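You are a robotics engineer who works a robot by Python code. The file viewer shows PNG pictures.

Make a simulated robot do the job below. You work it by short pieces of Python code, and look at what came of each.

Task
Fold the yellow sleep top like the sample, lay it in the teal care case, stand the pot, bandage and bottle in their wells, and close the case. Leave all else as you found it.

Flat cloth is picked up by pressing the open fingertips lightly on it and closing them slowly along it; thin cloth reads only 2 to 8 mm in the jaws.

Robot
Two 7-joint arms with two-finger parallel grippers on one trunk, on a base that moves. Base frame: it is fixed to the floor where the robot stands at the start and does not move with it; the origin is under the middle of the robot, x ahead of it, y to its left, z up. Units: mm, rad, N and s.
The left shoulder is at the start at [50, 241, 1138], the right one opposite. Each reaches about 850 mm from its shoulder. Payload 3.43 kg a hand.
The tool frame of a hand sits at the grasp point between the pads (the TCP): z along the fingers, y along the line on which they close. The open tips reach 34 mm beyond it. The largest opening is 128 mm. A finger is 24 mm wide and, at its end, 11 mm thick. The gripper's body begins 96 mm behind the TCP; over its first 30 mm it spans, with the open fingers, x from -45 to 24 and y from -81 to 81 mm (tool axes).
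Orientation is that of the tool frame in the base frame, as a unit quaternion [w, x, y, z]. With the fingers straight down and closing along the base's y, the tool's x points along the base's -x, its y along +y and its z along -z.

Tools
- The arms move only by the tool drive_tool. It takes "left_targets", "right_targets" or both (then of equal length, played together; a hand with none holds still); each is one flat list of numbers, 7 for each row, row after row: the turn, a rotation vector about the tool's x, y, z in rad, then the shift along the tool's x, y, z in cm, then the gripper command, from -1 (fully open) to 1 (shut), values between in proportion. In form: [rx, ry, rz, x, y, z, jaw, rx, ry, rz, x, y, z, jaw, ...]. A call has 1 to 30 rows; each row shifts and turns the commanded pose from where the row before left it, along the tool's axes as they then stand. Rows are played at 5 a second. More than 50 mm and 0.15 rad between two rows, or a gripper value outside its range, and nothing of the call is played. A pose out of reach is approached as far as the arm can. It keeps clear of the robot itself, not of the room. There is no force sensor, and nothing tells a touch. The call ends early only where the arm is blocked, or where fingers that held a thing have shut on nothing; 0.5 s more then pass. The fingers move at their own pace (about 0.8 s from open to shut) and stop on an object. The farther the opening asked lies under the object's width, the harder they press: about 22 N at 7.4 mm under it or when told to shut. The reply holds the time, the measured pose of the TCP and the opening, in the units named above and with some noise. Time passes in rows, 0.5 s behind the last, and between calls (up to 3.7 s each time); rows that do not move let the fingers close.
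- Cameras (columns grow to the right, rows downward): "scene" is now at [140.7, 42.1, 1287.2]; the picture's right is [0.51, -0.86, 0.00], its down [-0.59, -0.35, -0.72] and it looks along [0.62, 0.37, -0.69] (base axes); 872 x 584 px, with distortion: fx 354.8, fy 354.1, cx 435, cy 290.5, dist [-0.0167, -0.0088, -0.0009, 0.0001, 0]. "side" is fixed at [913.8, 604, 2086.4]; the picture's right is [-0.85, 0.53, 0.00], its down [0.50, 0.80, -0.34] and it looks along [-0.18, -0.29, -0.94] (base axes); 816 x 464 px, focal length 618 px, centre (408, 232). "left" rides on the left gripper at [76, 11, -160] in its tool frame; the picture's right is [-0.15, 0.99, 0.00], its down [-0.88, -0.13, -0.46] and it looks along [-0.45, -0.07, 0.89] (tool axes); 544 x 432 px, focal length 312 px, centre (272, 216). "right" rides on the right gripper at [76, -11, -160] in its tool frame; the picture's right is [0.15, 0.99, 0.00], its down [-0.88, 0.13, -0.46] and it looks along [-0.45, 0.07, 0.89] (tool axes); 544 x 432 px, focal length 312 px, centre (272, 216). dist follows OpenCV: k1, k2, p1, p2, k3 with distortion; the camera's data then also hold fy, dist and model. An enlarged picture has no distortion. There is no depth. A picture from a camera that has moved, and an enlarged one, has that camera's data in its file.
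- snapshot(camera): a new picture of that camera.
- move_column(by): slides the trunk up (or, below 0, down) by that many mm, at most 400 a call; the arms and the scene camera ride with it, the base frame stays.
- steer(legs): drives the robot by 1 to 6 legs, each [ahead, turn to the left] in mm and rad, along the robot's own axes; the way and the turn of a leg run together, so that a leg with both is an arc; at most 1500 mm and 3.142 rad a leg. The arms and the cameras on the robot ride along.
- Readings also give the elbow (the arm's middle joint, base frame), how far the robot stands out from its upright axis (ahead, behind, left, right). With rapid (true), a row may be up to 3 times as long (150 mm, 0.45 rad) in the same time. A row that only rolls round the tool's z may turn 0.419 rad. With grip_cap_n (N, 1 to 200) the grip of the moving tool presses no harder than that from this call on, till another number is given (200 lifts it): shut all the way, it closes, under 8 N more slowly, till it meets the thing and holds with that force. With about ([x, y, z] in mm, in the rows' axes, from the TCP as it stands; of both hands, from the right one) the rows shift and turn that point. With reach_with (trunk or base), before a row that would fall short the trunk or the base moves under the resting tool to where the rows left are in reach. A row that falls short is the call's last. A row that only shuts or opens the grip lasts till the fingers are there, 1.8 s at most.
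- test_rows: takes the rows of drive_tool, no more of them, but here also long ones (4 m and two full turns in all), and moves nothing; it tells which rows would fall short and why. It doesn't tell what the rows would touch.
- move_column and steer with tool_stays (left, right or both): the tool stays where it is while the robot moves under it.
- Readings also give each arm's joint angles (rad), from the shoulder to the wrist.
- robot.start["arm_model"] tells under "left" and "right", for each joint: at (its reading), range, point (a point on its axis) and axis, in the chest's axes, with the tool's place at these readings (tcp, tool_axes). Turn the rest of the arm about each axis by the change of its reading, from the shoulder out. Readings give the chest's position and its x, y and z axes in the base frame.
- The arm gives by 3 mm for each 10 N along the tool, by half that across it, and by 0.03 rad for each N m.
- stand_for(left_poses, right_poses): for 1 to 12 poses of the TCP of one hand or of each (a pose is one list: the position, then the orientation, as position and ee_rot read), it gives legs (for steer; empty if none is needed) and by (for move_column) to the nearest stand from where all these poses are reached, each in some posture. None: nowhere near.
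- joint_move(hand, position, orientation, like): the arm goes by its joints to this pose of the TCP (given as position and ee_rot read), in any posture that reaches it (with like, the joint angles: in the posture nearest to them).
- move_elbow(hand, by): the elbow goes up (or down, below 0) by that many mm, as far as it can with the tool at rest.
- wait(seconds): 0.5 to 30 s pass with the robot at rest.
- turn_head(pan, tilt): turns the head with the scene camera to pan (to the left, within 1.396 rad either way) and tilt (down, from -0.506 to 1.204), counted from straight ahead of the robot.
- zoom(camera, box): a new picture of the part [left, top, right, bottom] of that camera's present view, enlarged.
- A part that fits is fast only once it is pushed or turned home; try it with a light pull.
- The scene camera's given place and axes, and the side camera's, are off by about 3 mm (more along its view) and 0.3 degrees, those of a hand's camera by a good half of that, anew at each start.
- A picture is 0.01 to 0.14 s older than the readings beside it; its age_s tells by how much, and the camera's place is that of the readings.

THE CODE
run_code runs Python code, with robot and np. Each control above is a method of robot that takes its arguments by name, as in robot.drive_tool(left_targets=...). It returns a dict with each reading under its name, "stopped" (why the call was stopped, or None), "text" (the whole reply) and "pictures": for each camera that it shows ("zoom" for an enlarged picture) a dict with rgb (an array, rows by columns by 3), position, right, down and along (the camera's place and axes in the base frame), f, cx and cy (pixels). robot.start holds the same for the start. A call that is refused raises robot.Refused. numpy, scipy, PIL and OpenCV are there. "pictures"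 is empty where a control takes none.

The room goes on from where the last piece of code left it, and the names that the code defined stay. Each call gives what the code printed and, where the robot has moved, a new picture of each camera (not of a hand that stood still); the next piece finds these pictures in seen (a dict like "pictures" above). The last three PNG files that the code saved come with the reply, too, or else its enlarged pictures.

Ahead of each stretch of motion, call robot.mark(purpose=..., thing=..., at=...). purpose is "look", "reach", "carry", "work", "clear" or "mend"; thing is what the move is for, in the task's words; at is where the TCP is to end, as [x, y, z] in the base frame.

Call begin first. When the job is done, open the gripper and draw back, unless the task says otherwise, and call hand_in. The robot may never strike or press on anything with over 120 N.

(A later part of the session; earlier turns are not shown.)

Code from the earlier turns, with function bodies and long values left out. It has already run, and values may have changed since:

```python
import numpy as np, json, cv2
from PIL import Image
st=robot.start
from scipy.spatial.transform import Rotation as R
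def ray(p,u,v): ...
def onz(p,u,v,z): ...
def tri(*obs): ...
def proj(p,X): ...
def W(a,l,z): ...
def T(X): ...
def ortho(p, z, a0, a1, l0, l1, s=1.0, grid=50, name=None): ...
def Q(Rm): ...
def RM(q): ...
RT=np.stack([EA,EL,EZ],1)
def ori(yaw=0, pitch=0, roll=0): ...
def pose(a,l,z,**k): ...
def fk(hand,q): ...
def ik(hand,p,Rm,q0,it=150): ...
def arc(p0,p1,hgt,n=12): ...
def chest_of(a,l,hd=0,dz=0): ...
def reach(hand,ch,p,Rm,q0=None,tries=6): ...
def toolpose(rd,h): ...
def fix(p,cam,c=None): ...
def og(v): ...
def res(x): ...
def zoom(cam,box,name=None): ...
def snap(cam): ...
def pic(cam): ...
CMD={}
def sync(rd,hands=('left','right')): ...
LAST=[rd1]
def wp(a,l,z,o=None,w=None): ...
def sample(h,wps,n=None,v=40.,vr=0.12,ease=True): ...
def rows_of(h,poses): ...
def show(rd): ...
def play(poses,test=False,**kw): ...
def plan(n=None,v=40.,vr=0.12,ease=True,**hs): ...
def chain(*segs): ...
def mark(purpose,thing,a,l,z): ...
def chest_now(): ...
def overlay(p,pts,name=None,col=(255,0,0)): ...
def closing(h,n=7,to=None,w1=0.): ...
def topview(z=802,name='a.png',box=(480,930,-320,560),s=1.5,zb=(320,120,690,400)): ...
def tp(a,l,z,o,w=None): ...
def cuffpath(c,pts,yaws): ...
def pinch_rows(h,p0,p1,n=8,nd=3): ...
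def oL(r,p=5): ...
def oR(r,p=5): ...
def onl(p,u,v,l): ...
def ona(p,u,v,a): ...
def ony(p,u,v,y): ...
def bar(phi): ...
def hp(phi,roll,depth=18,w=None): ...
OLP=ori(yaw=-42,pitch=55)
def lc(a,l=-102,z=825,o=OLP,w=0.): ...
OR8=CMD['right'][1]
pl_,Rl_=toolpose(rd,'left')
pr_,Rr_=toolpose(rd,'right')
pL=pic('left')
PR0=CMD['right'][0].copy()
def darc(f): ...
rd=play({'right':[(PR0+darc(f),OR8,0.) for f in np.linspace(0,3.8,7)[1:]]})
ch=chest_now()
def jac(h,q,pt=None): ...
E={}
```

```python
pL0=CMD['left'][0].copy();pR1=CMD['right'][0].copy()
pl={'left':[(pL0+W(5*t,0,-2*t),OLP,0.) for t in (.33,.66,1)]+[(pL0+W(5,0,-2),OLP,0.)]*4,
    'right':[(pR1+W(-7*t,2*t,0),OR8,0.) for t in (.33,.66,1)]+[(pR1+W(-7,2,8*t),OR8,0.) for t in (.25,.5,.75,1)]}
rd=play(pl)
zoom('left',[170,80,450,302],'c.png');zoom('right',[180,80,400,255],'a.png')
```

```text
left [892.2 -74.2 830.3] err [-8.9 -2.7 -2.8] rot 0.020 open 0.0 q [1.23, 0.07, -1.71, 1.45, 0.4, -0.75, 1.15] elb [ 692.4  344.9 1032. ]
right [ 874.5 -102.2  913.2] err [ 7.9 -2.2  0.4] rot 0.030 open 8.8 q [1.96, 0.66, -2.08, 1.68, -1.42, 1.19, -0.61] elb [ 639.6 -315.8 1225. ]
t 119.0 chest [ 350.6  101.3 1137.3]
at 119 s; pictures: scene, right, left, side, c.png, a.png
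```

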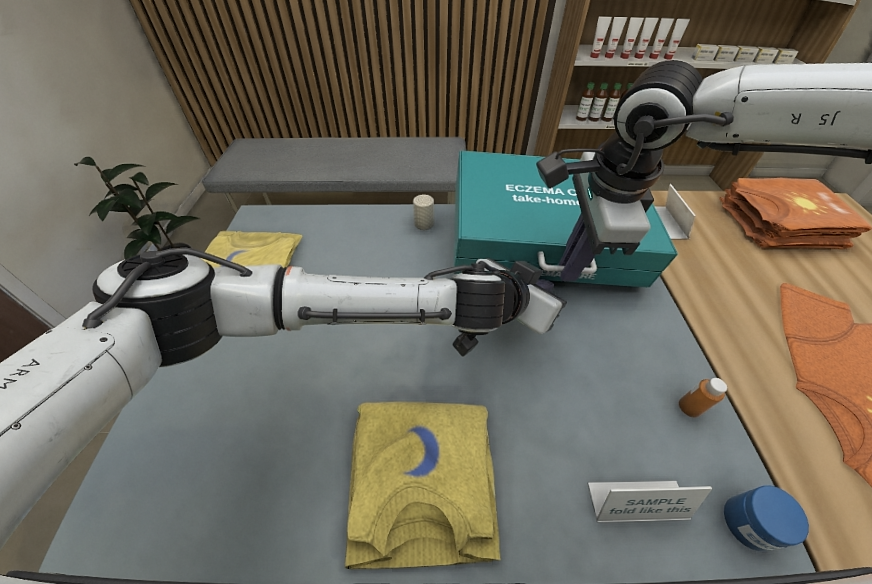

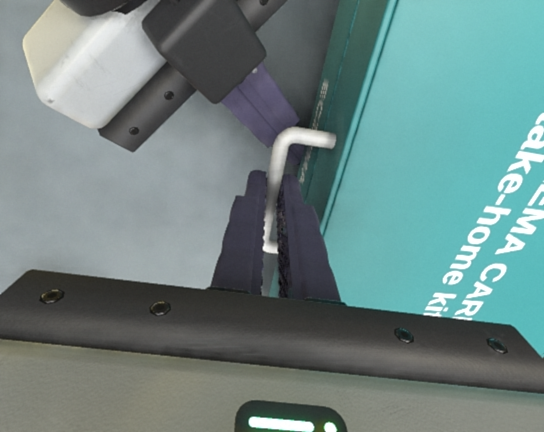

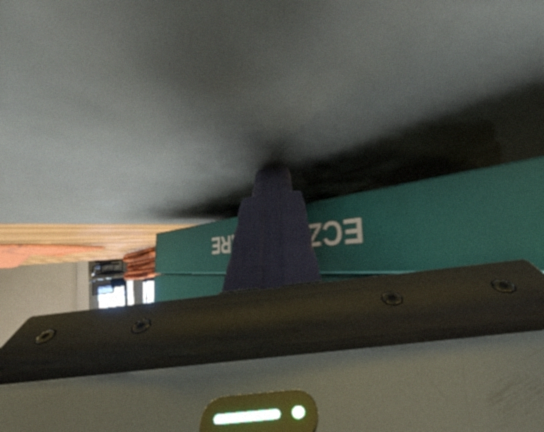

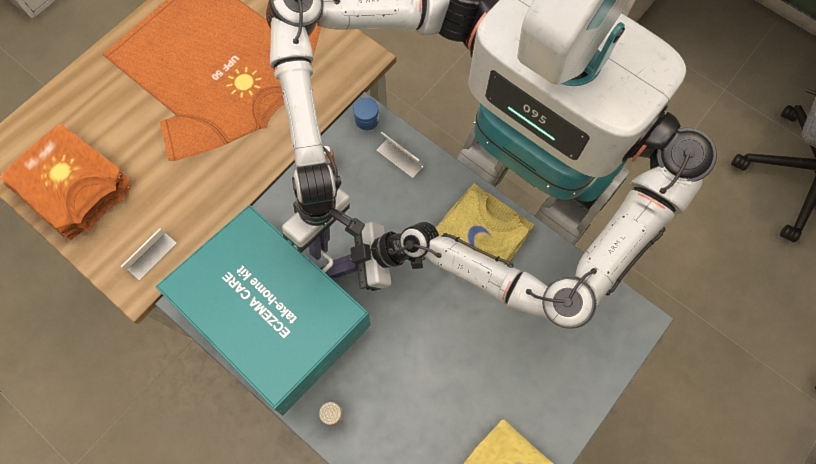

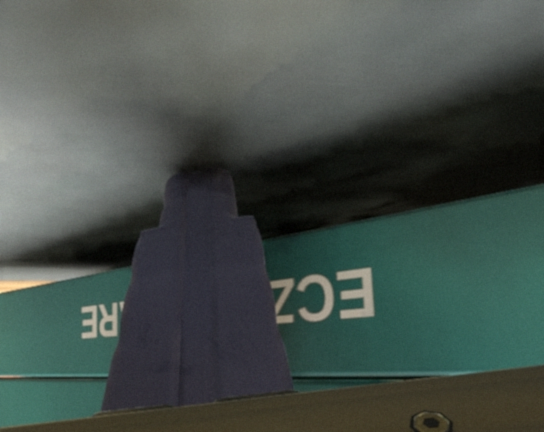

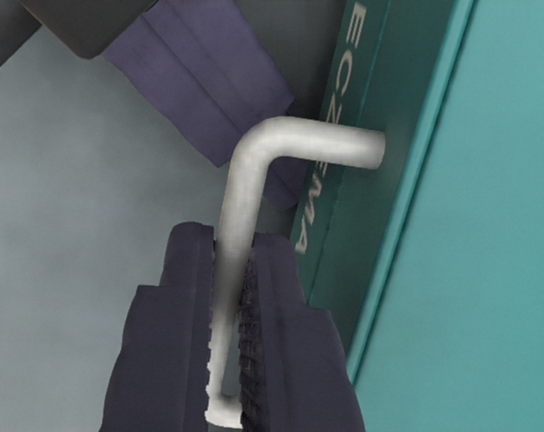

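```python
mark('mend','teal care case, set it down',871,-102,888)
pL0=CMD['left'][0].copy()
pl=chain(dict(n=8,ease=False,left=[(pL0+W(-32,0,0),OLP,0.)],right=[(CMD['right'][0]+W(3,-2,-3),OR8,0.)]),
         dict(n=5,left=[(pL0+W(-55,10,8),OLP,0.)],right=[(W(871.3,-102,887.3),OR8,0.)]))
rd=play(pl)
Zq=zoom('side',[140,190,400,440],'b.png');zoom('right',[180,80,400,255],'a.png')
```

```text
left [846.5 -61.7 840.6] err [ 0.4 -0.2 -0.5] rot 0.002 open 0.0 q [1.22, 0.13, -1.72, 1.66, 0.3, -0.91, 1.25] elb [ 689.3  363.9 1027. ]
right [ 871.7 -102.1  889.3] err [ 0.4 -0.1  2. ] rot 0.004 open 8.6 q [1.91, 0.65, -2.09, 1.66, -1.44, 1.16, -0.63] elb [ 645.7 -313.6 1214. ]
t 122.0 chest [ 349.8  101.6 1138.2]
at 122 s; pictures: scene, right, left, side, b.png, a.png
```

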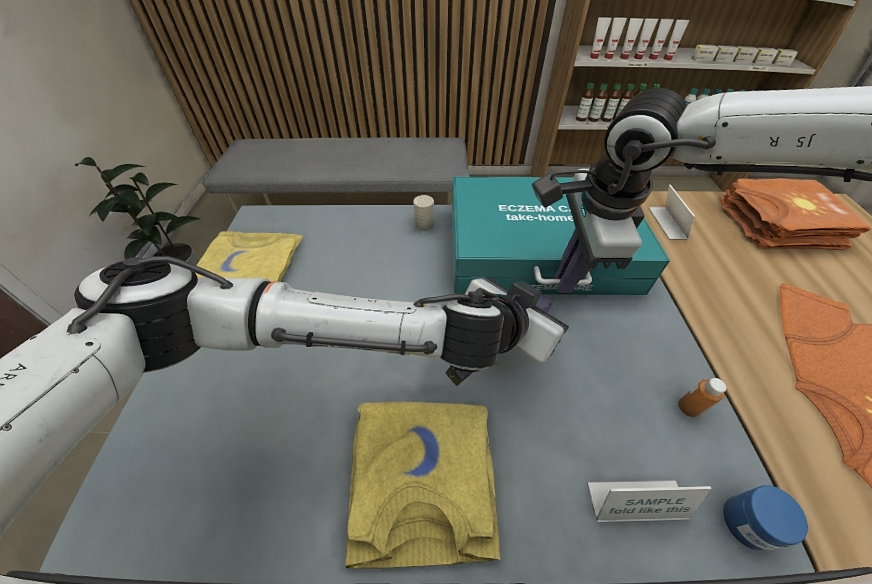

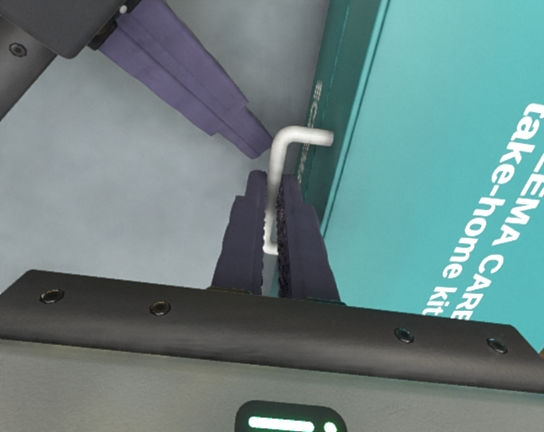

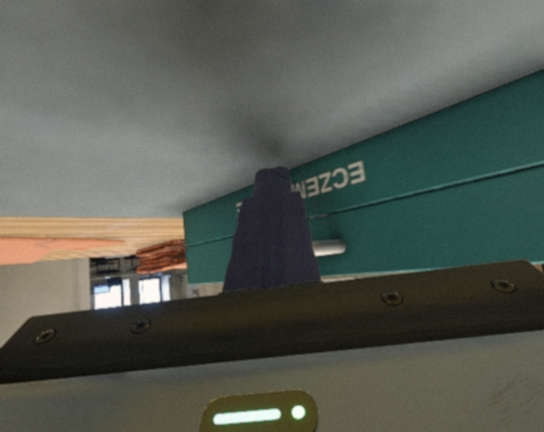

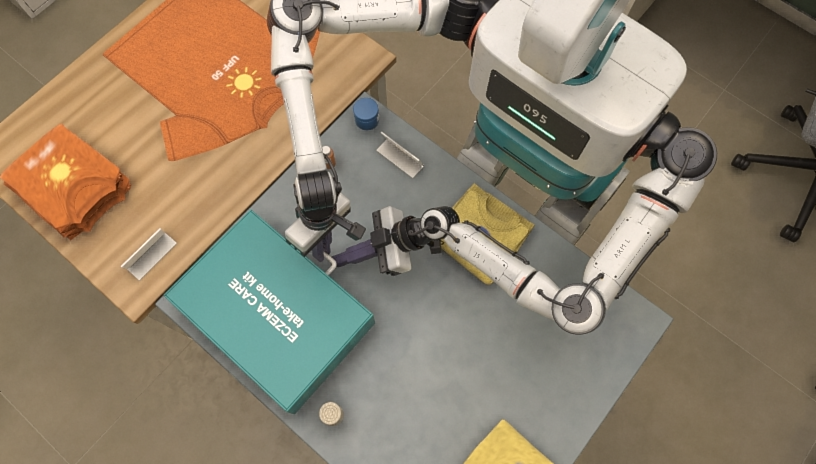

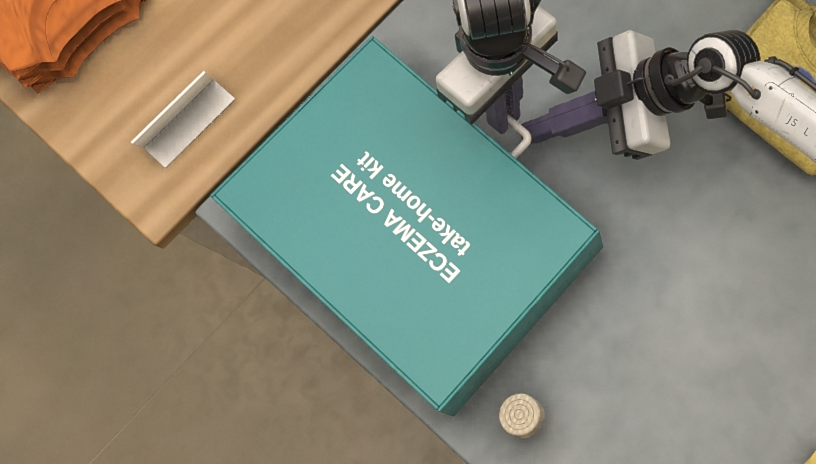

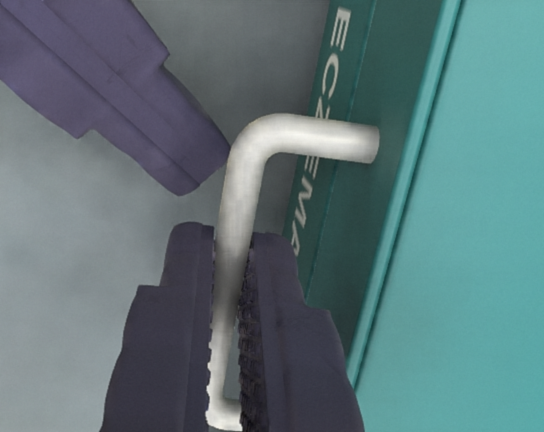

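```python
for n,u,v in (('fl',599,230),('fr',373,38),('bl',442,413),('br',211,199)): print(n,T(onz(Zq,u,v,882.6)))
OS=ori(yaw=-0.6,pitch=62)
def ls(a,l=-102,z=842.5,o=OS,w=110.): return (W(a,l,z)-o@np.array([-11.5,0,34.]),o,w)
ORV=ori(yaw=-90,roll=-2)
pl={'left':sample('left',[ls(838,-92,842,ori(yaw=-30,pitch=57),25),ls(828,-102,845,ori(yaw=-10,pitch=61),90),ls(850,-102,844,OS,110),ls(895,-102,842.5)],n=14)}
play(pl,test=True)
ch=chest_now();print(reach('left',ch,ls(915)[0],OS,LAST[0]['left_joint angles'],1))
p,o,_=ls(905)
for nm,v in dict(cam=[76,11,-160],top=[-45,0,-96],top2=[-45,0,-126],ring=[-48,0,-180],wrist=[0,0,-236]).items(): print(nm,T(p+o@v))
```

```text
fl [906.6  67.8 882.6]
fr [ 903.  -270.5  882.6]
bl [1149.    67.9  882.6]
br [1146.2 -273.8  882.6]
TEST 14 left hand would fall short: row 9, 10, 11, 12, 14 (row 9: the arm would meet the robot's body; short by 1.0 mm and 0.07 rad; no clear posture reaches the last pose from here; it does with the tool turned by [-0.122, -0.035, -0.227] rad about the base axes; with reach_with the robot looks for a place from which the rows are in reach)
('try0 err 23 0.02', [1.07, -0.37, -1.67, 1.1, 0.02, -1.49, 1.65], array([ 645.5,  211.4, 1000.4]), 541)
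cam [692.8 -88.8 856.3]
top [ 805.9 -101.   933.1]
top2 [ 779.5 -100.7  947.2]
ring [ 733.2 -100.2  975.2]
wrist [661.2 -99.4 959.1]
at 122 s; pictures: scene, side
```

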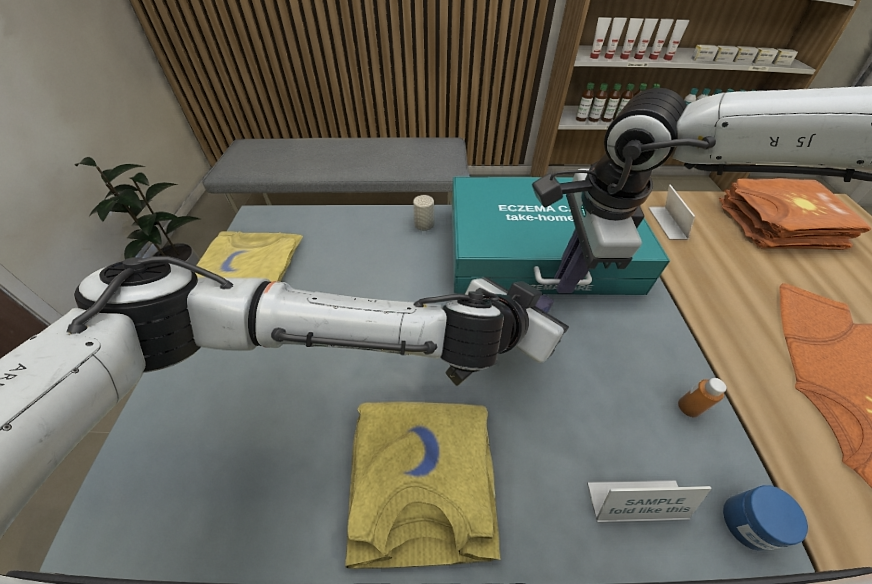

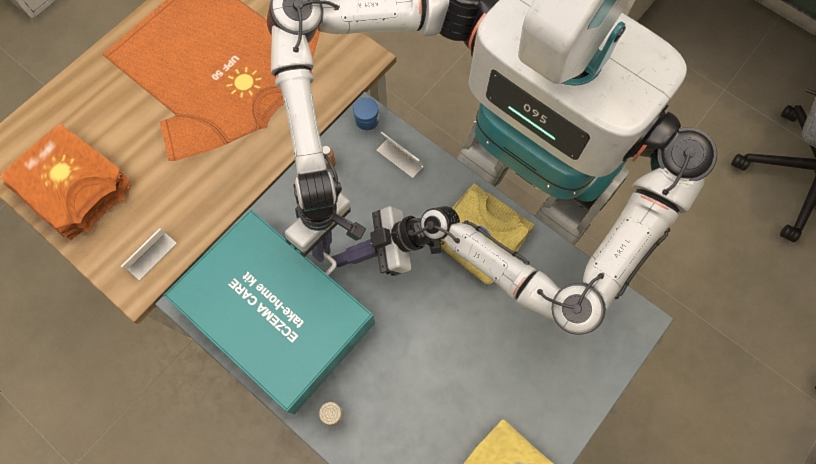

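```python
qL=LAST[0]['left_joint angles'];qR=LAST[0]['right_joint angles']
for a0,hd in ((335,-10),(325,-15),(315,-20),(300,-10)):
    c=chest_of(a0,101.6,hd);print(a0,hd)
    for t in (ls(835,-102,845,ori(yaw=-12,pitch=61)),ls(850),ls(915)): print('   L',*reach('left',c,t[0],t[1],qL,1))
    print('   R',*reach('right',c,W(875,-102,880),ORV,qR,1))
    p,o,_=hp(40,30,20);print('   R40',*reach('right',c,p,o,qR,1))
Zt=zoom('side',[440,110,660,260],'a.png')
```

```text
335 -10
   L try0 err 0 0.00 [1.03, -0.09, -1.65, 1.6, -0.03, -1.66, 1.63] [676.8 238.4 978.8] 453
   L try0 err 0 0.00 [1.01, -0.24, -1.62, 1.36, -0.05, -1.75, 1.7] [656.9 196.4 978.5] 499
   L try0 err 0 0.00 [1.07, -0.22, -1.58, 1.2, -0.0, -1.57, 1.66] [668.1 199.3 993.5] 526
   R try0 err 0 0.00 [1.75, 0.24, -1.99, 1.09, -1.21, 1.35, -0.98] [ 630.8 -250.8 1183.1] 543
   R40 try0 err 0 0.00 [2.04, 0.38, -1.92, 1.36, -1.48, 1.13, -0.76] [ 588.1 -286.  1264.8] 499
325 -15
   L try0 err 0 0.00 [1.04, 0.01, -1.63, 1.66, -0.02, -1.7, 1.65] [688.6 234.9 979.3] 442
   L try0 err 0 0.00 [1.02, -0.14, -1.6, 1.42, -0.04, -1.79, 1.72] [669.5 194.1 977.6] 488
   L try0 err 0 0.00 [1.08, -0.11, -1.56, 1.27, 0.0, -1.61, 1.68] [681.6 199.3 992.4] 514
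   R try0 err 0 0.00 [1.69, 0.04, -1.96, 0.83, -1.2, 1.41, -1.11] [ 611.  -218.7 1167.5] 574
   R40 try0 err 0 0.00 [1.99, 0.22, -1.88, 1.18, -1.45, 1.12, -0.86] [ 572.2 -263.7 1255.8] 530
315 -20
   L try0 err 0 0.00 [1.04, 0.1, -1.61, 1.71, -0.02, -1.73, 1.68] [700.1 231.  980.3] 430
   L try0 err 0 0.00 [1.02, -0.04, -1.57, 1.49, -0.03, -1.82, 1.74] [681.9 191.2 977.1] 476
   L try0 err 0 0.00 [1.08, 0.0, -1.54, 1.35, 0.01, -1.65, 1.7] [694.8 198.6 992. ] 502
   R try0 err 0 0.00 [1.61, -0.23, -1.94, 0.41, -1.2, 1.49, -1.31] [ 589.5 -161.1 1142.2] 605
   R40 try0 err 0 0.00 [1.93, 0.04, -1.84, 0.96, -1.41, 1.13, -0.99] [ 556.5 -235.4 1242.9] 560
300 -10
   L try0 err 0 0.00 [1.06, -0.07, -1.63, 1.53, 0.0, -1.57, 1.61] [648.7 244.1 986.9] 467
   L try0 err 0 0.00 [1.04, -0.22, -1.6, 1.28, -0.02, -1.65, 1.68] [628.8 199.2 986.5] 513
   L try0 err 0 0.00 [1.1, -0.23, -1.57, 1.09, 0.02, -1.46, 1.64] [ 636.3  196.2 1002. ] 543
   R try0 err 0 0.00 [1.69, 0.11, -1.98, 0.8, -1.19, 1.41, -1.12] [ 608.8 -214.2 1166. ] 578
   R40 try0 err 0 0.00 [1.98, 0.29, -1.91, 1.15, -1.45, 1.13, -0.87] [ 570.9 -261.7 1253.3] 533
at 122 s; pictures: a.png
```

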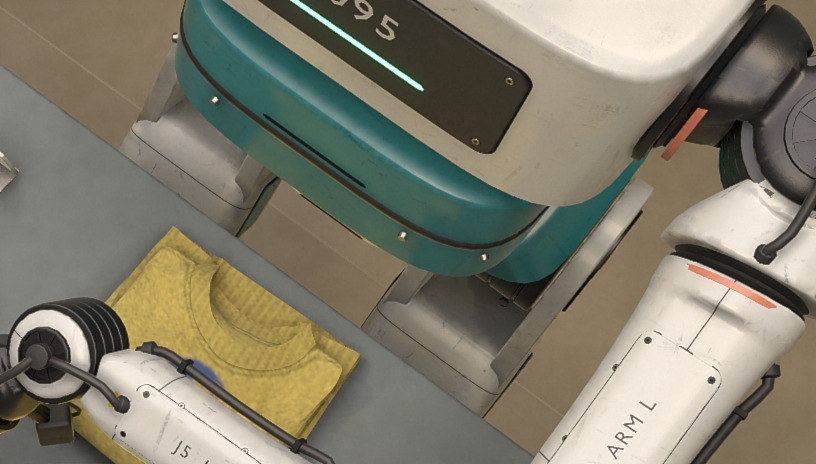

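```python
mark('mend','teal care case, steady its base',865,-102,850)
p,o,_=CMD['right']
rd=play({'right':[(p+W(0,0,2),o,18.)]})
rd=robot.steer(legs=[[0,-0.21]],tool_stays='both');print(rd['text']);sync(rd);show(rd)
pl={'left':sample('left',[ls(838,-92,842,ori(yaw=-30,pitch=57),25),ls(828,-102,845,ori(yaw=-10,pitch=61),90),ls(850,-102,844,OS,110),ls(893,-102,843)],n=14),
    'right':sample('right',[(W(874.5,-102,864.5)-17*ORV[:,2],ORV,18.)],n=4)}
play(pl,test=True)
```

```text
left [846.7 -61.9 840.4] err [ 0.6 -0.4 -0.7] rot 0.002 open 0.0 q [1.22, 0.13, -1.72, 1.66, 0.3, -0.91, 1.25] elb [ 689.  363. 1027.]
right [ 871.8 -102.   889.1] err [ 0.5 -0.  -0.2] rot 0.004 open 18.7 q [1.91, 0.65, -2.09, 1.66, -1.44, 1.16, -0.63] elb [ 645.7 -313.6 1214. ]
t 122.6 chest [ 350.   101.6 1138. ]
time: 125.3
left_position: [821.8, 211.4, 840.2]
left_ee_rot: [0.452, 0.182, 0.868, -0.095]
left_opening: 0.0
left_joint angles: [1.185, 0.375, -1.686, 1.857, 0.215, -1.031, 1.342]
left_elbow: [582.0, 579.0, 1024.0]
right_position: [858.6, 181.3, 889.6]
right_ee_rot: [0.041, 0.584, 0.809, 0.054]
right_opening: 18.7
right_joint angles: [1.826, 0.326, -2.011, 1.396, -1.363, 1.18, -0.773]
right_elbow: [676.0, -74.0, 1205.0]
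trunk travel left (down, up): [-309.0, 92.0]
robot x, y, heading: [299.4, 209.2, 0.117]
stands out: [610.0, 280.0, 390.0, 400.0]
chest position: [299.2, 208.0, 1137.6]
chest axes: [[0.9935, 0.1142, 0.0], [-0.1142, 0.9935, -0.0001], [0.0, 0.0001, 1.0]]
head pan, tilt: [0.0, 0.85]
left [846.3 -62.1 840.2] err [0. 0. 0.] rot 0.000 open 0.0 q [1.18, 0.38, -1.69, 1.86, 0.22, -1.03, 1.34] elb [ 736.4  362.8 1024. ]
right [ 871.5 -102.4  889.6] err [0. 0. 0.] rot 0.000 open 18.7 q [1.83, 0.33, -2.01, 1.4, -1.36, 1.18, -0.77] elb [ 617. -286. 1205.]
t 125.3 chest [ 350.   101.6 1137.6]
TEST 14 every row is in reach
at 125 s; pictures: scene, right, side
```

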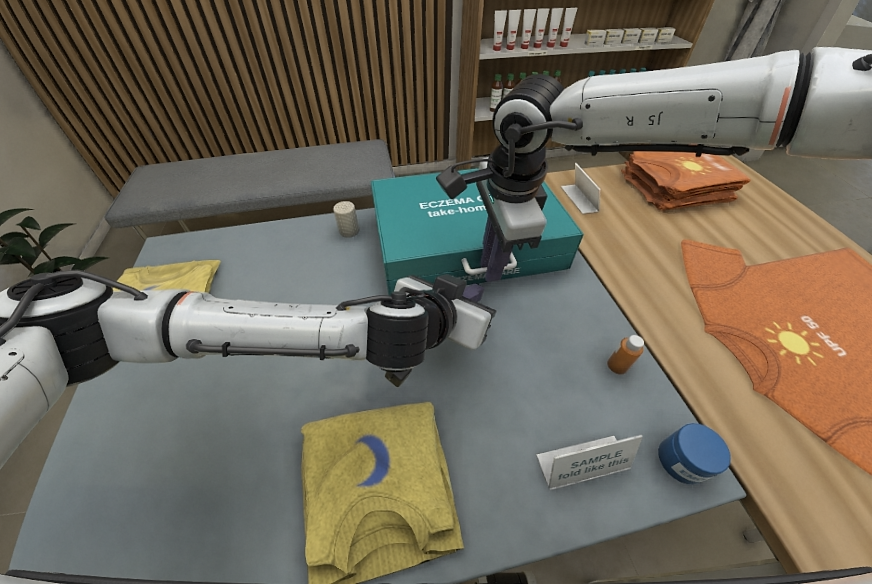

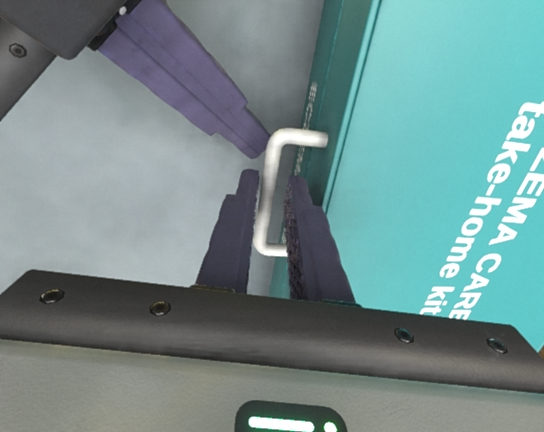

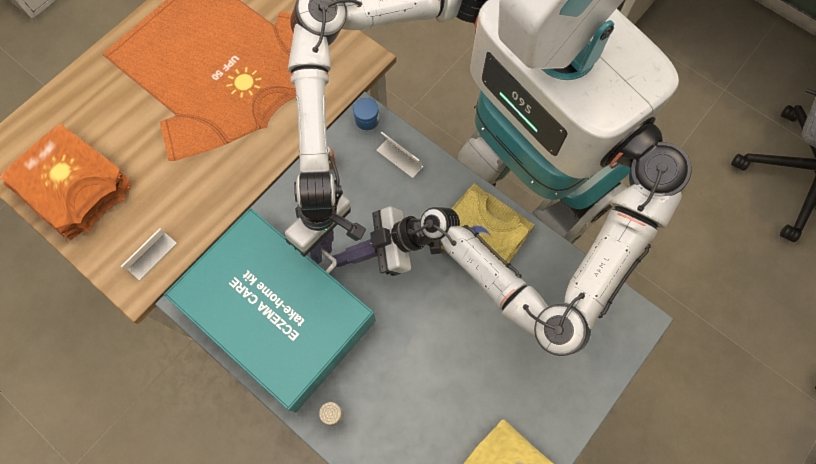

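```python
pl={'left':sample('left',[ls(842,-92,852,ori(yaw=-30,pitch=57),25),ls(833,-102,855,ori(yaw=-10,pitch=61),95),ls(852,-102,849,OS,110),ls(891,-102,843)],n=14),
    'right':sample('right',[(W(872.5,-102,864.5)-17*ORV[:,2],ORV,18.)],n=4)}
p,o,_=pl['right'][-1];pl['right']+=[(p,o,18.)]+[(p,o,0.)]
rd=play(pl)
zoom('left',[130,100,410,322],'c.png');zoom('right',[130,20,450,274],'a.png')
```

```text
left [ 856.  -101.4  848.9] err [0.4 0.3 0.1] rot 0.002 open 110.4 q [1.04, -0.18, -1.61, 1.34, -0.02, -1.7, 1.7] elb [687.1 197.9 986. ]
right [ 872.5 -101.9  881.3] err [-0.6  0.1 -0.2] rot 0.006 open 8.6 q [1.75, 0.23, -1.97, 1.15, -1.23, 1.35, -0.95] elb [ 633.2 -259.8 1185. ]
t 128.7 chest [ 350.   101.6 1137.9]
at 129 s; pictures: scene, right, left, side, c.png, a.png
```

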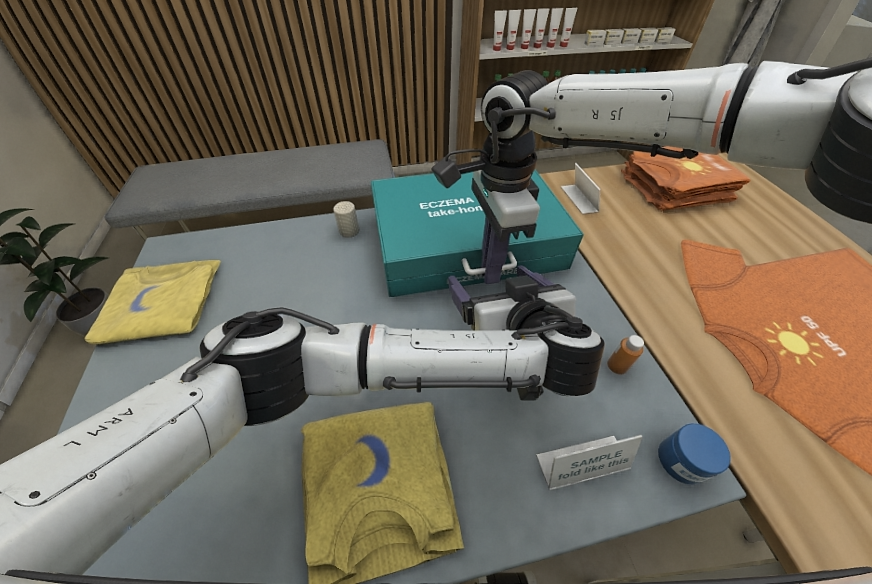

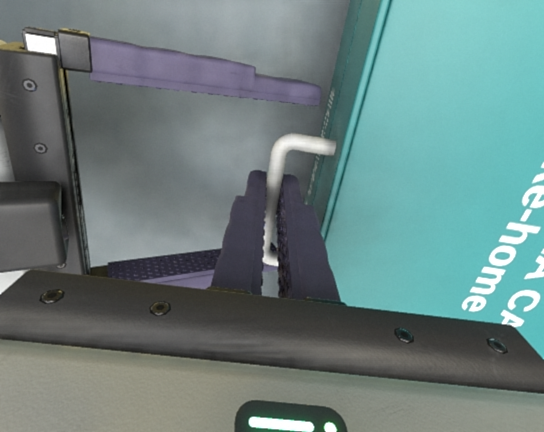

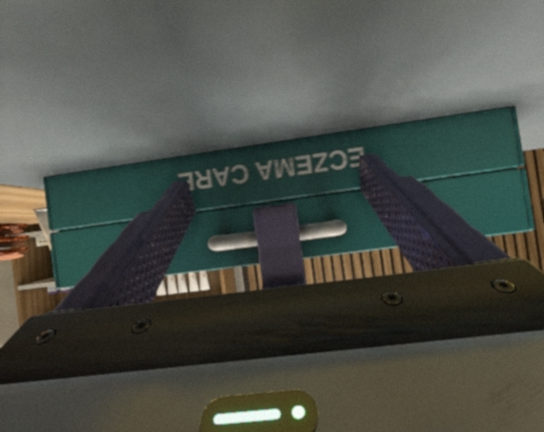

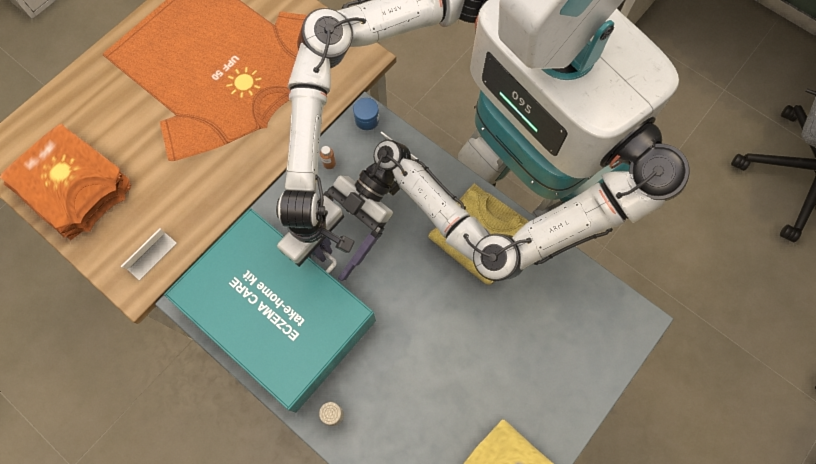

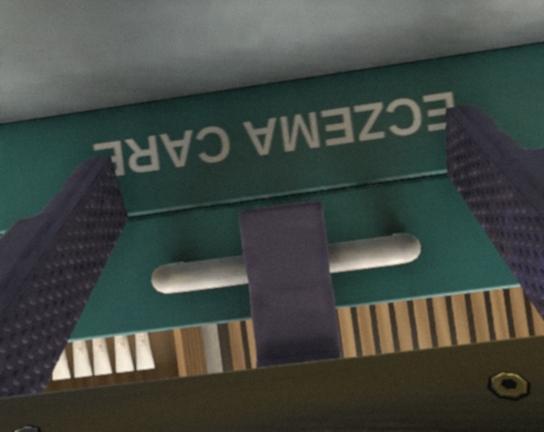

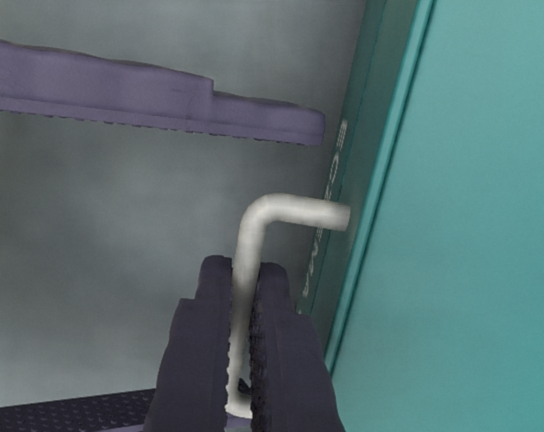

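```python
Zq=zoom('side',[140,190,400,440]);pL=pic('left')
for n,u,v in (('fl',602,228),('fr',374,37)): print(n,T(onz(Zq,u,v,882.6)))
print([T(onz(pL,u,v,799)) for u,v in ((44,177),(515,106))],[T(ona(pL,u,v,902)) for u,v in ((50,232),(521,166))])
mark('work','teal care case, steady its base',872,-102,846)
rd=play({'left':sample('left',[ls(899,-102,843),ls(906,-102,843)],n=4)})
zoom('left',[130,100,410,322],'c.png')
```

```text
fl [902.9  68.8 882.6]
fr [ 901.4 -270.4  882.6]
[array([ 908.5, -278.6,  799. ]), array([909.1,  69.1, 799. ])] [array([ 902. , -273.5,  842.2]), array([902. ,  62.3, 841.1])]
left [ 868.2 -102.3  848.4] err [-2.4 -0.7 -0.4] rot 0.008 open 110.4 q [1.05, -0.18, -1.59, 1.31, -0.01, -1.67, 1.69] elb [688.5 198.5 988. ]
right [ 874.  -102.2  881.4] err [ 0.9 -0.2 -0.1] rot 0.007 open 8.6 q [1.75, 0.23, -1.97, 1.14, -1.23, 1.34, -0.95] elb [ 633.2 -259.8 1185. ]
t 129.8 chest [ 350.1  101.5 1137.9]
at 130 s; pictures: scene, left, side, c.png
```

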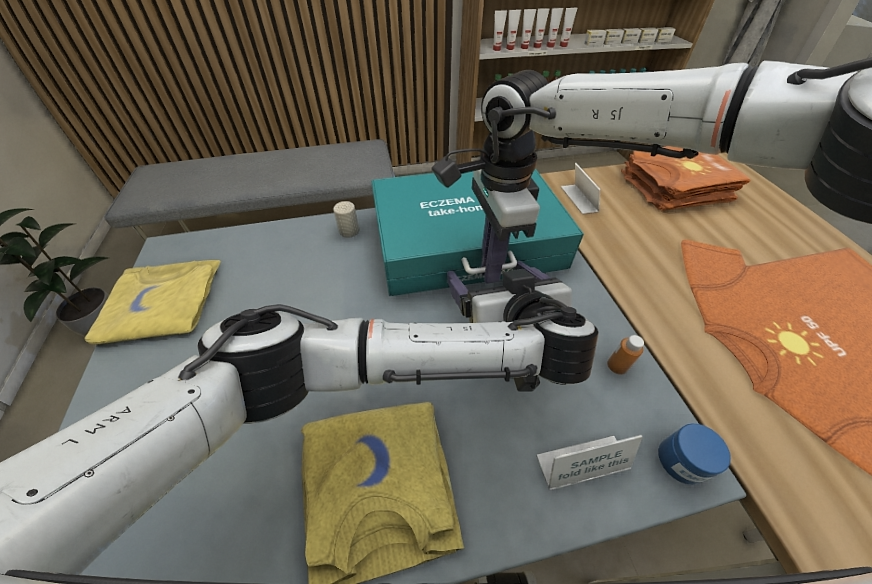

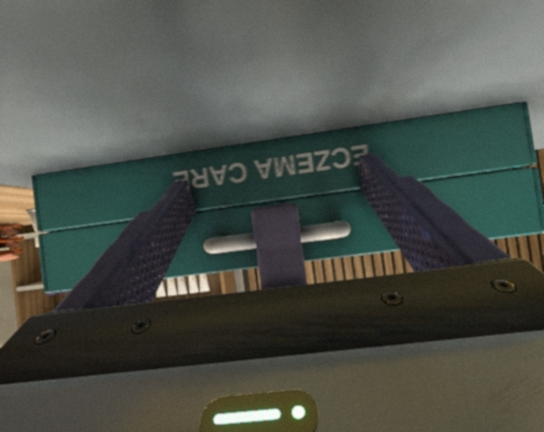

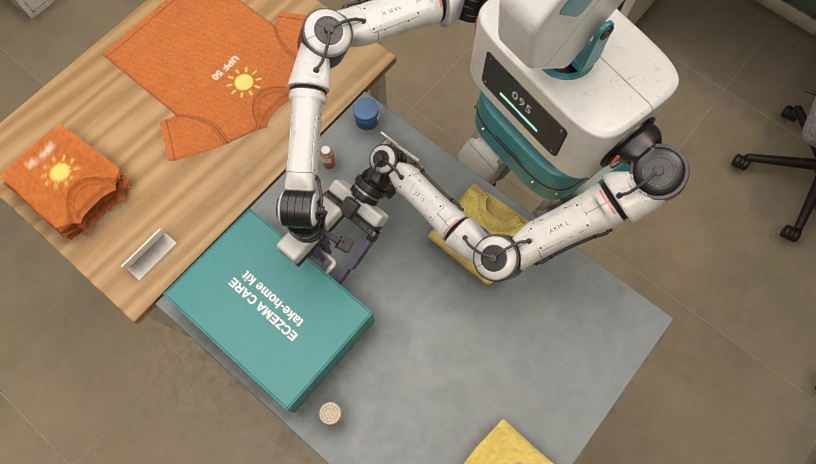

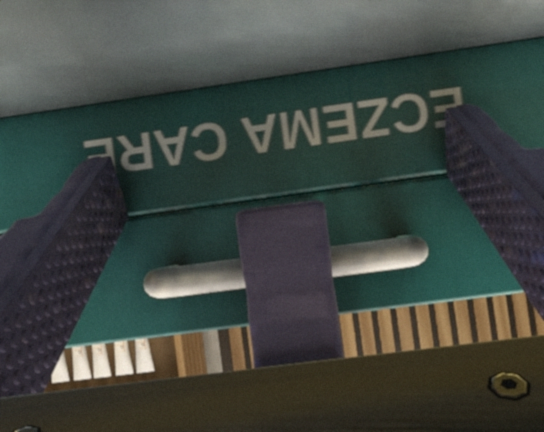

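```python
def tips(name='c.png'):
    a=zoom('left',[165,190,235,240])['rgb'];b=zoom('left',[325,165,395,215])['rgb'];Image.fromarray(np.hstack([a,b])).save(name)
tips('a.png')
rd=play({'left':sample('left',[ls(906.5,-102,840)],n=3)})
tips()
```

```text
left [ 868.6 -102.8  848.3] err [-2.5 -1.1  2.5] rot 0.003 open 110.7 q [1.05, -0.18, -1.59, 1.31, -0.02, -1.66, 1.69] elb [688.  197.6 987. ]
right [ 874.4 -102.3  881.4] err [ 1.3 -0.3 -0.1] rot 0.009 open 8.6 q [1.75, 0.23, -1.97, 1.14, -1.23, 1.34, -0.95] elb [ 633.2 -259.8 1185. ]
t 130.5 chest [ 350.   101.6 1138. ]
at 131 s; pictures: scene, side, a.png, c.png
```

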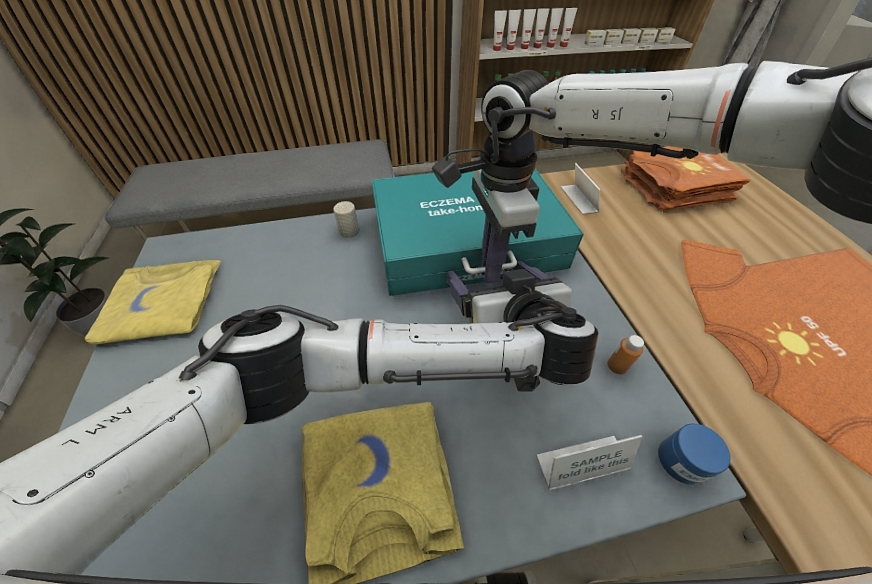

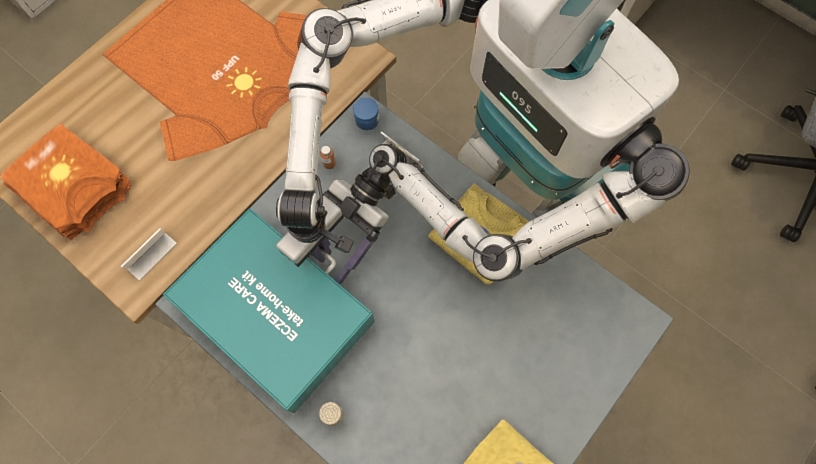

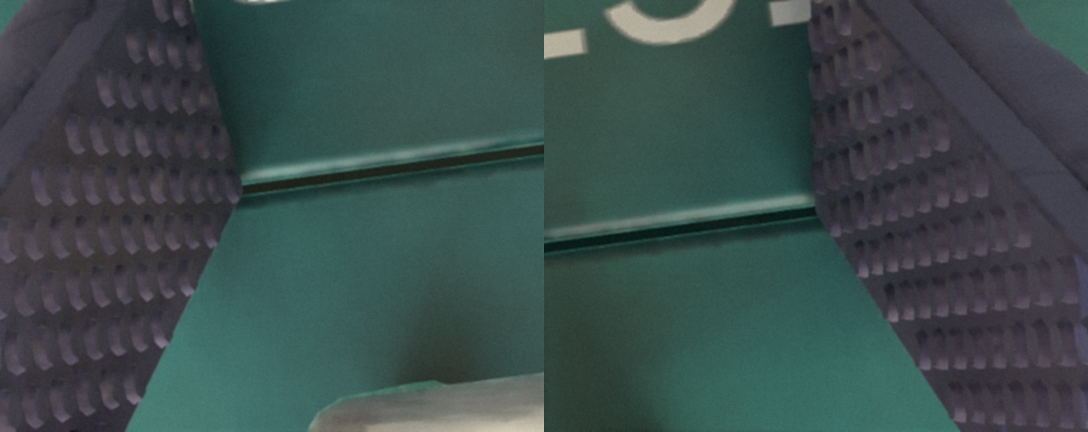

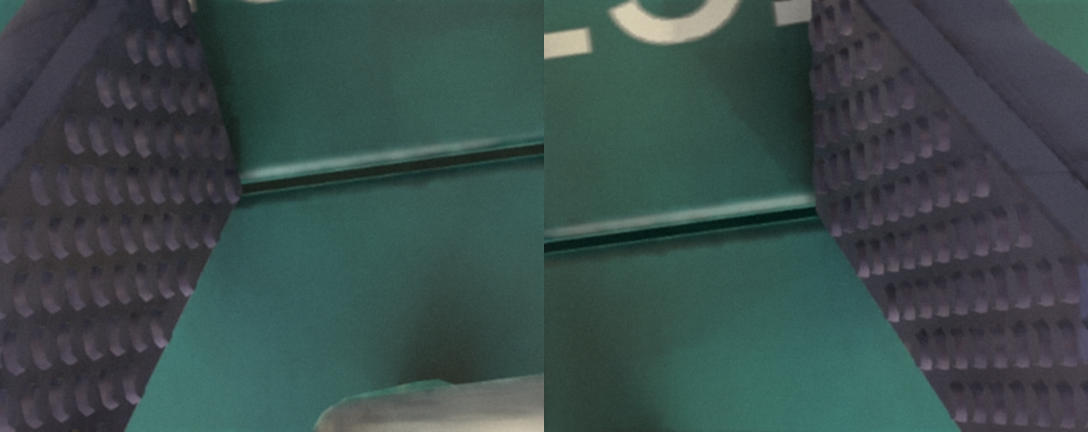

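```python
rd=play({'left':sample('left',[ls(906.5,-102,837)],n=3)})
tips()
```

```text
left [ 868.6 -102.8  847.9] err [-2.5 -1.1  5.1] rot 0.008 open 110.7 q [1.04, -0.18, -1.6, 1.3, -0.03, -1.66, 1.69] elb [687.2 197.9 986. ]
right [ 874.4 -102.3  881.4] err [ 1.3 -0.3 -0.1] rot 0.009 open 8.6 q [1.75, 0.23, -1.97, 1.14, -1.23, 1.34, -0.95] elb [ 633.2 -259.8 1185. ]
t 131.2 chest [ 349.6  101.7 1138. ]
at 131 s; pictures: scene, side, c.png
```

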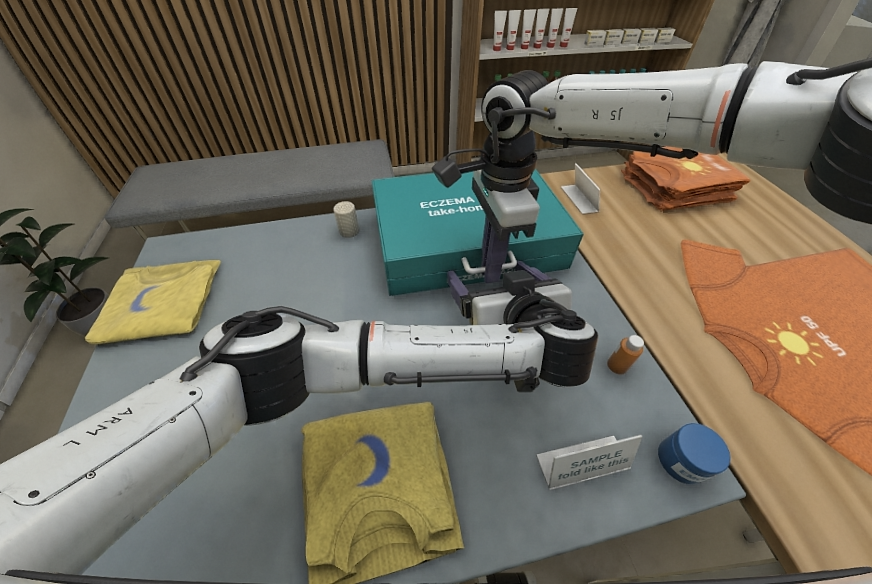

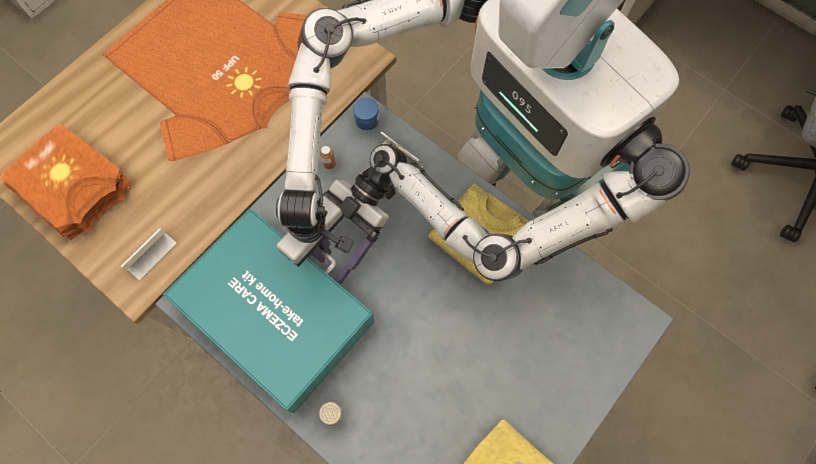

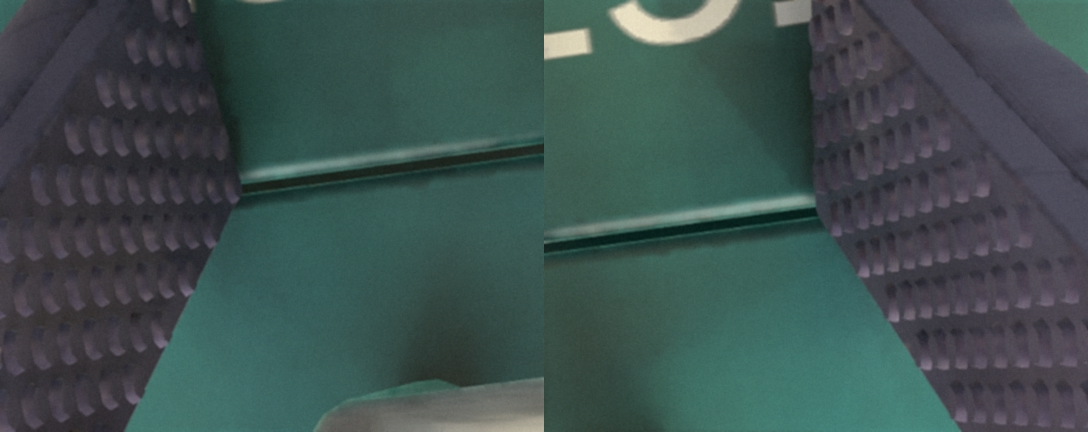

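```python
mark('work','teal care case, lid',870,-102,896)
PR0=CMD['right'][0].copy()
pl=chain(dict(n=3,ease=False,left=[ls(913,-102,835.5)],right=[(PR0+W(-4,0,0),ORV,0.)]),dict(n=7,ease=False,right=[(PR0+W(-3,0,14),ORV,0.)]))
rd=play(pl)
zoom('left',[130,100,410,322],'c.png')
```

```text
left [ 869.5 -105.4  847.7] err [-8.1 -3.8  6.4] rot 0.012 open 110.7 q [1.04, -0.19, -1.6, 1.29, -0.03, -1.66, 1.69] elb [686.2 195.1 986. ]
right [ 876.7 -104.7  895.9] err [ 6.6 -2.7  0.4] rot 0.020 open 8.6 q [1.77, 0.24, -1.96, 1.15, -1.23, 1.36, -0.95] elb [ 631.9 -260.4 1192. ]
t 133.5 chest [ 349.4  101.7 1138. ]
at 134 s; pictures: scene, right, side, c.png
```

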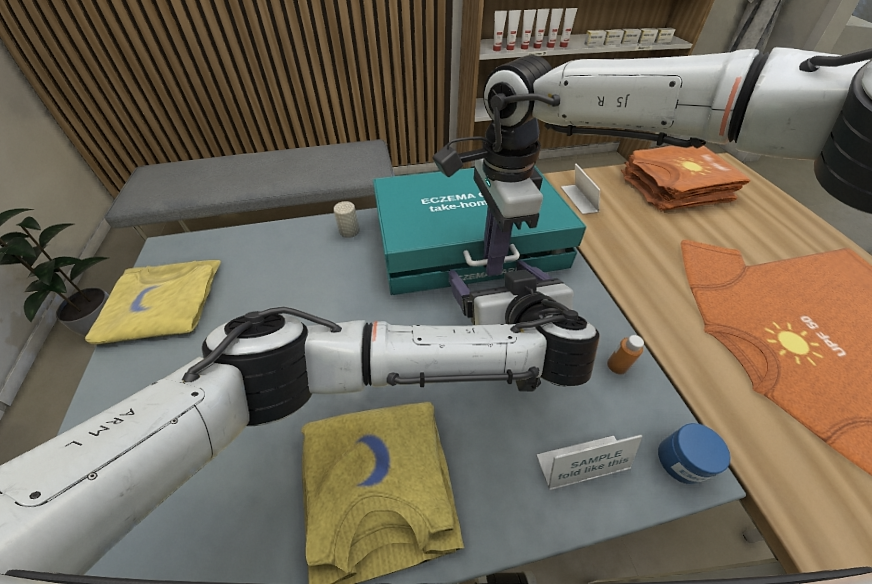

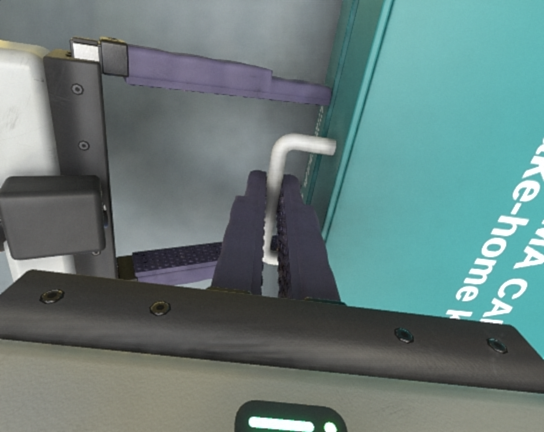

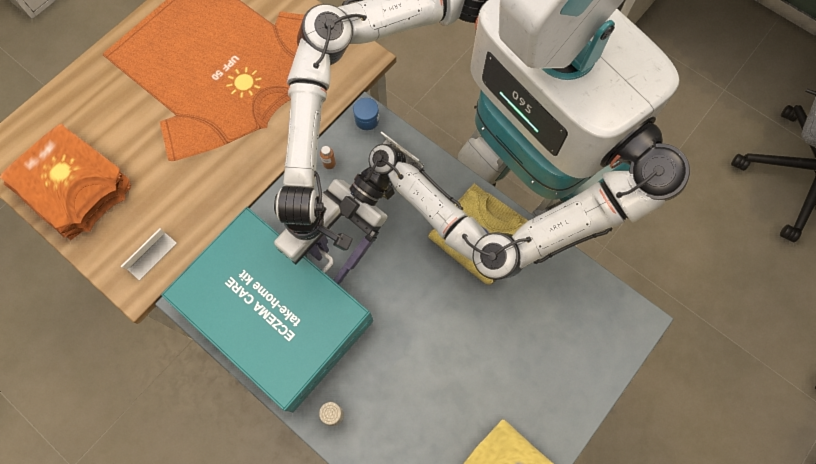

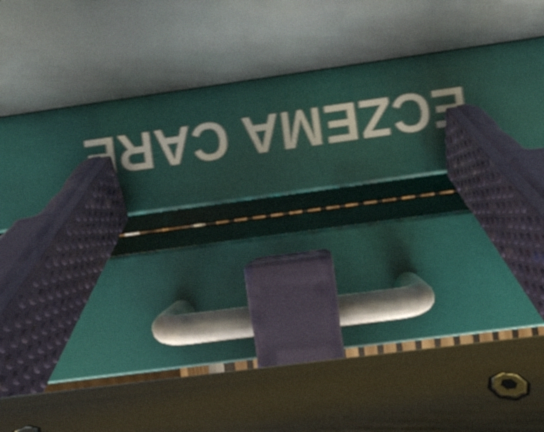

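```python
HA,HZ=1146.7,841.;HR=np.hypot(271.7,23.5);HE=np.arctan2(23.5,271.7)
def hp(phi,roll,depth=18,w=None,l=-103):
    a,z=bar(phi);o=ori(yaw=-90,roll=roll);return (W(a,l,z)-depth*o[:,2],o,w)
mark('work','teal care case, lid',906,-103,994)
pl={'left':sample('left',[ls(907,-103,838.5)],n=3,ease=False),
    'right':[hp(3.5,-2,17,0.),hp(4,-2,17,0.),hp(5,-1,17,0.)]+[hp(f,np.interp(f,[5,25],[-1,16]),17,0.) for f in (7,10,13.5,17,20.5,23,25)]}
play(pl,test=True)
rd=play(pl)
zoom('side',[140,190,400,440],'b.png')
```

```text
TEST 10 every row is in reach
left [ 871.6 -102.9  844.3] err [-0.  -0.3 -0. ] rot 0.006 open 110.4 q [1.04, -0.18, -1.59, 1.3, -0.02, -1.65, 1.68] elb [687.5 198.9 985. ]
right [ 906.1 -103.2  992.9] err [ 0.4 -0.2 -0.6] rot 0.004 open 8.6 q [1.98, 0.33, -1.94, 1.35, -1.34, 1.24, -0.81] elb [ 602.8 -284.4 1249. ]
t 136.0 chest [ 350.2  101.4 1137.5]
at 136 s; pictures: scene, right, left, side, b.png
```

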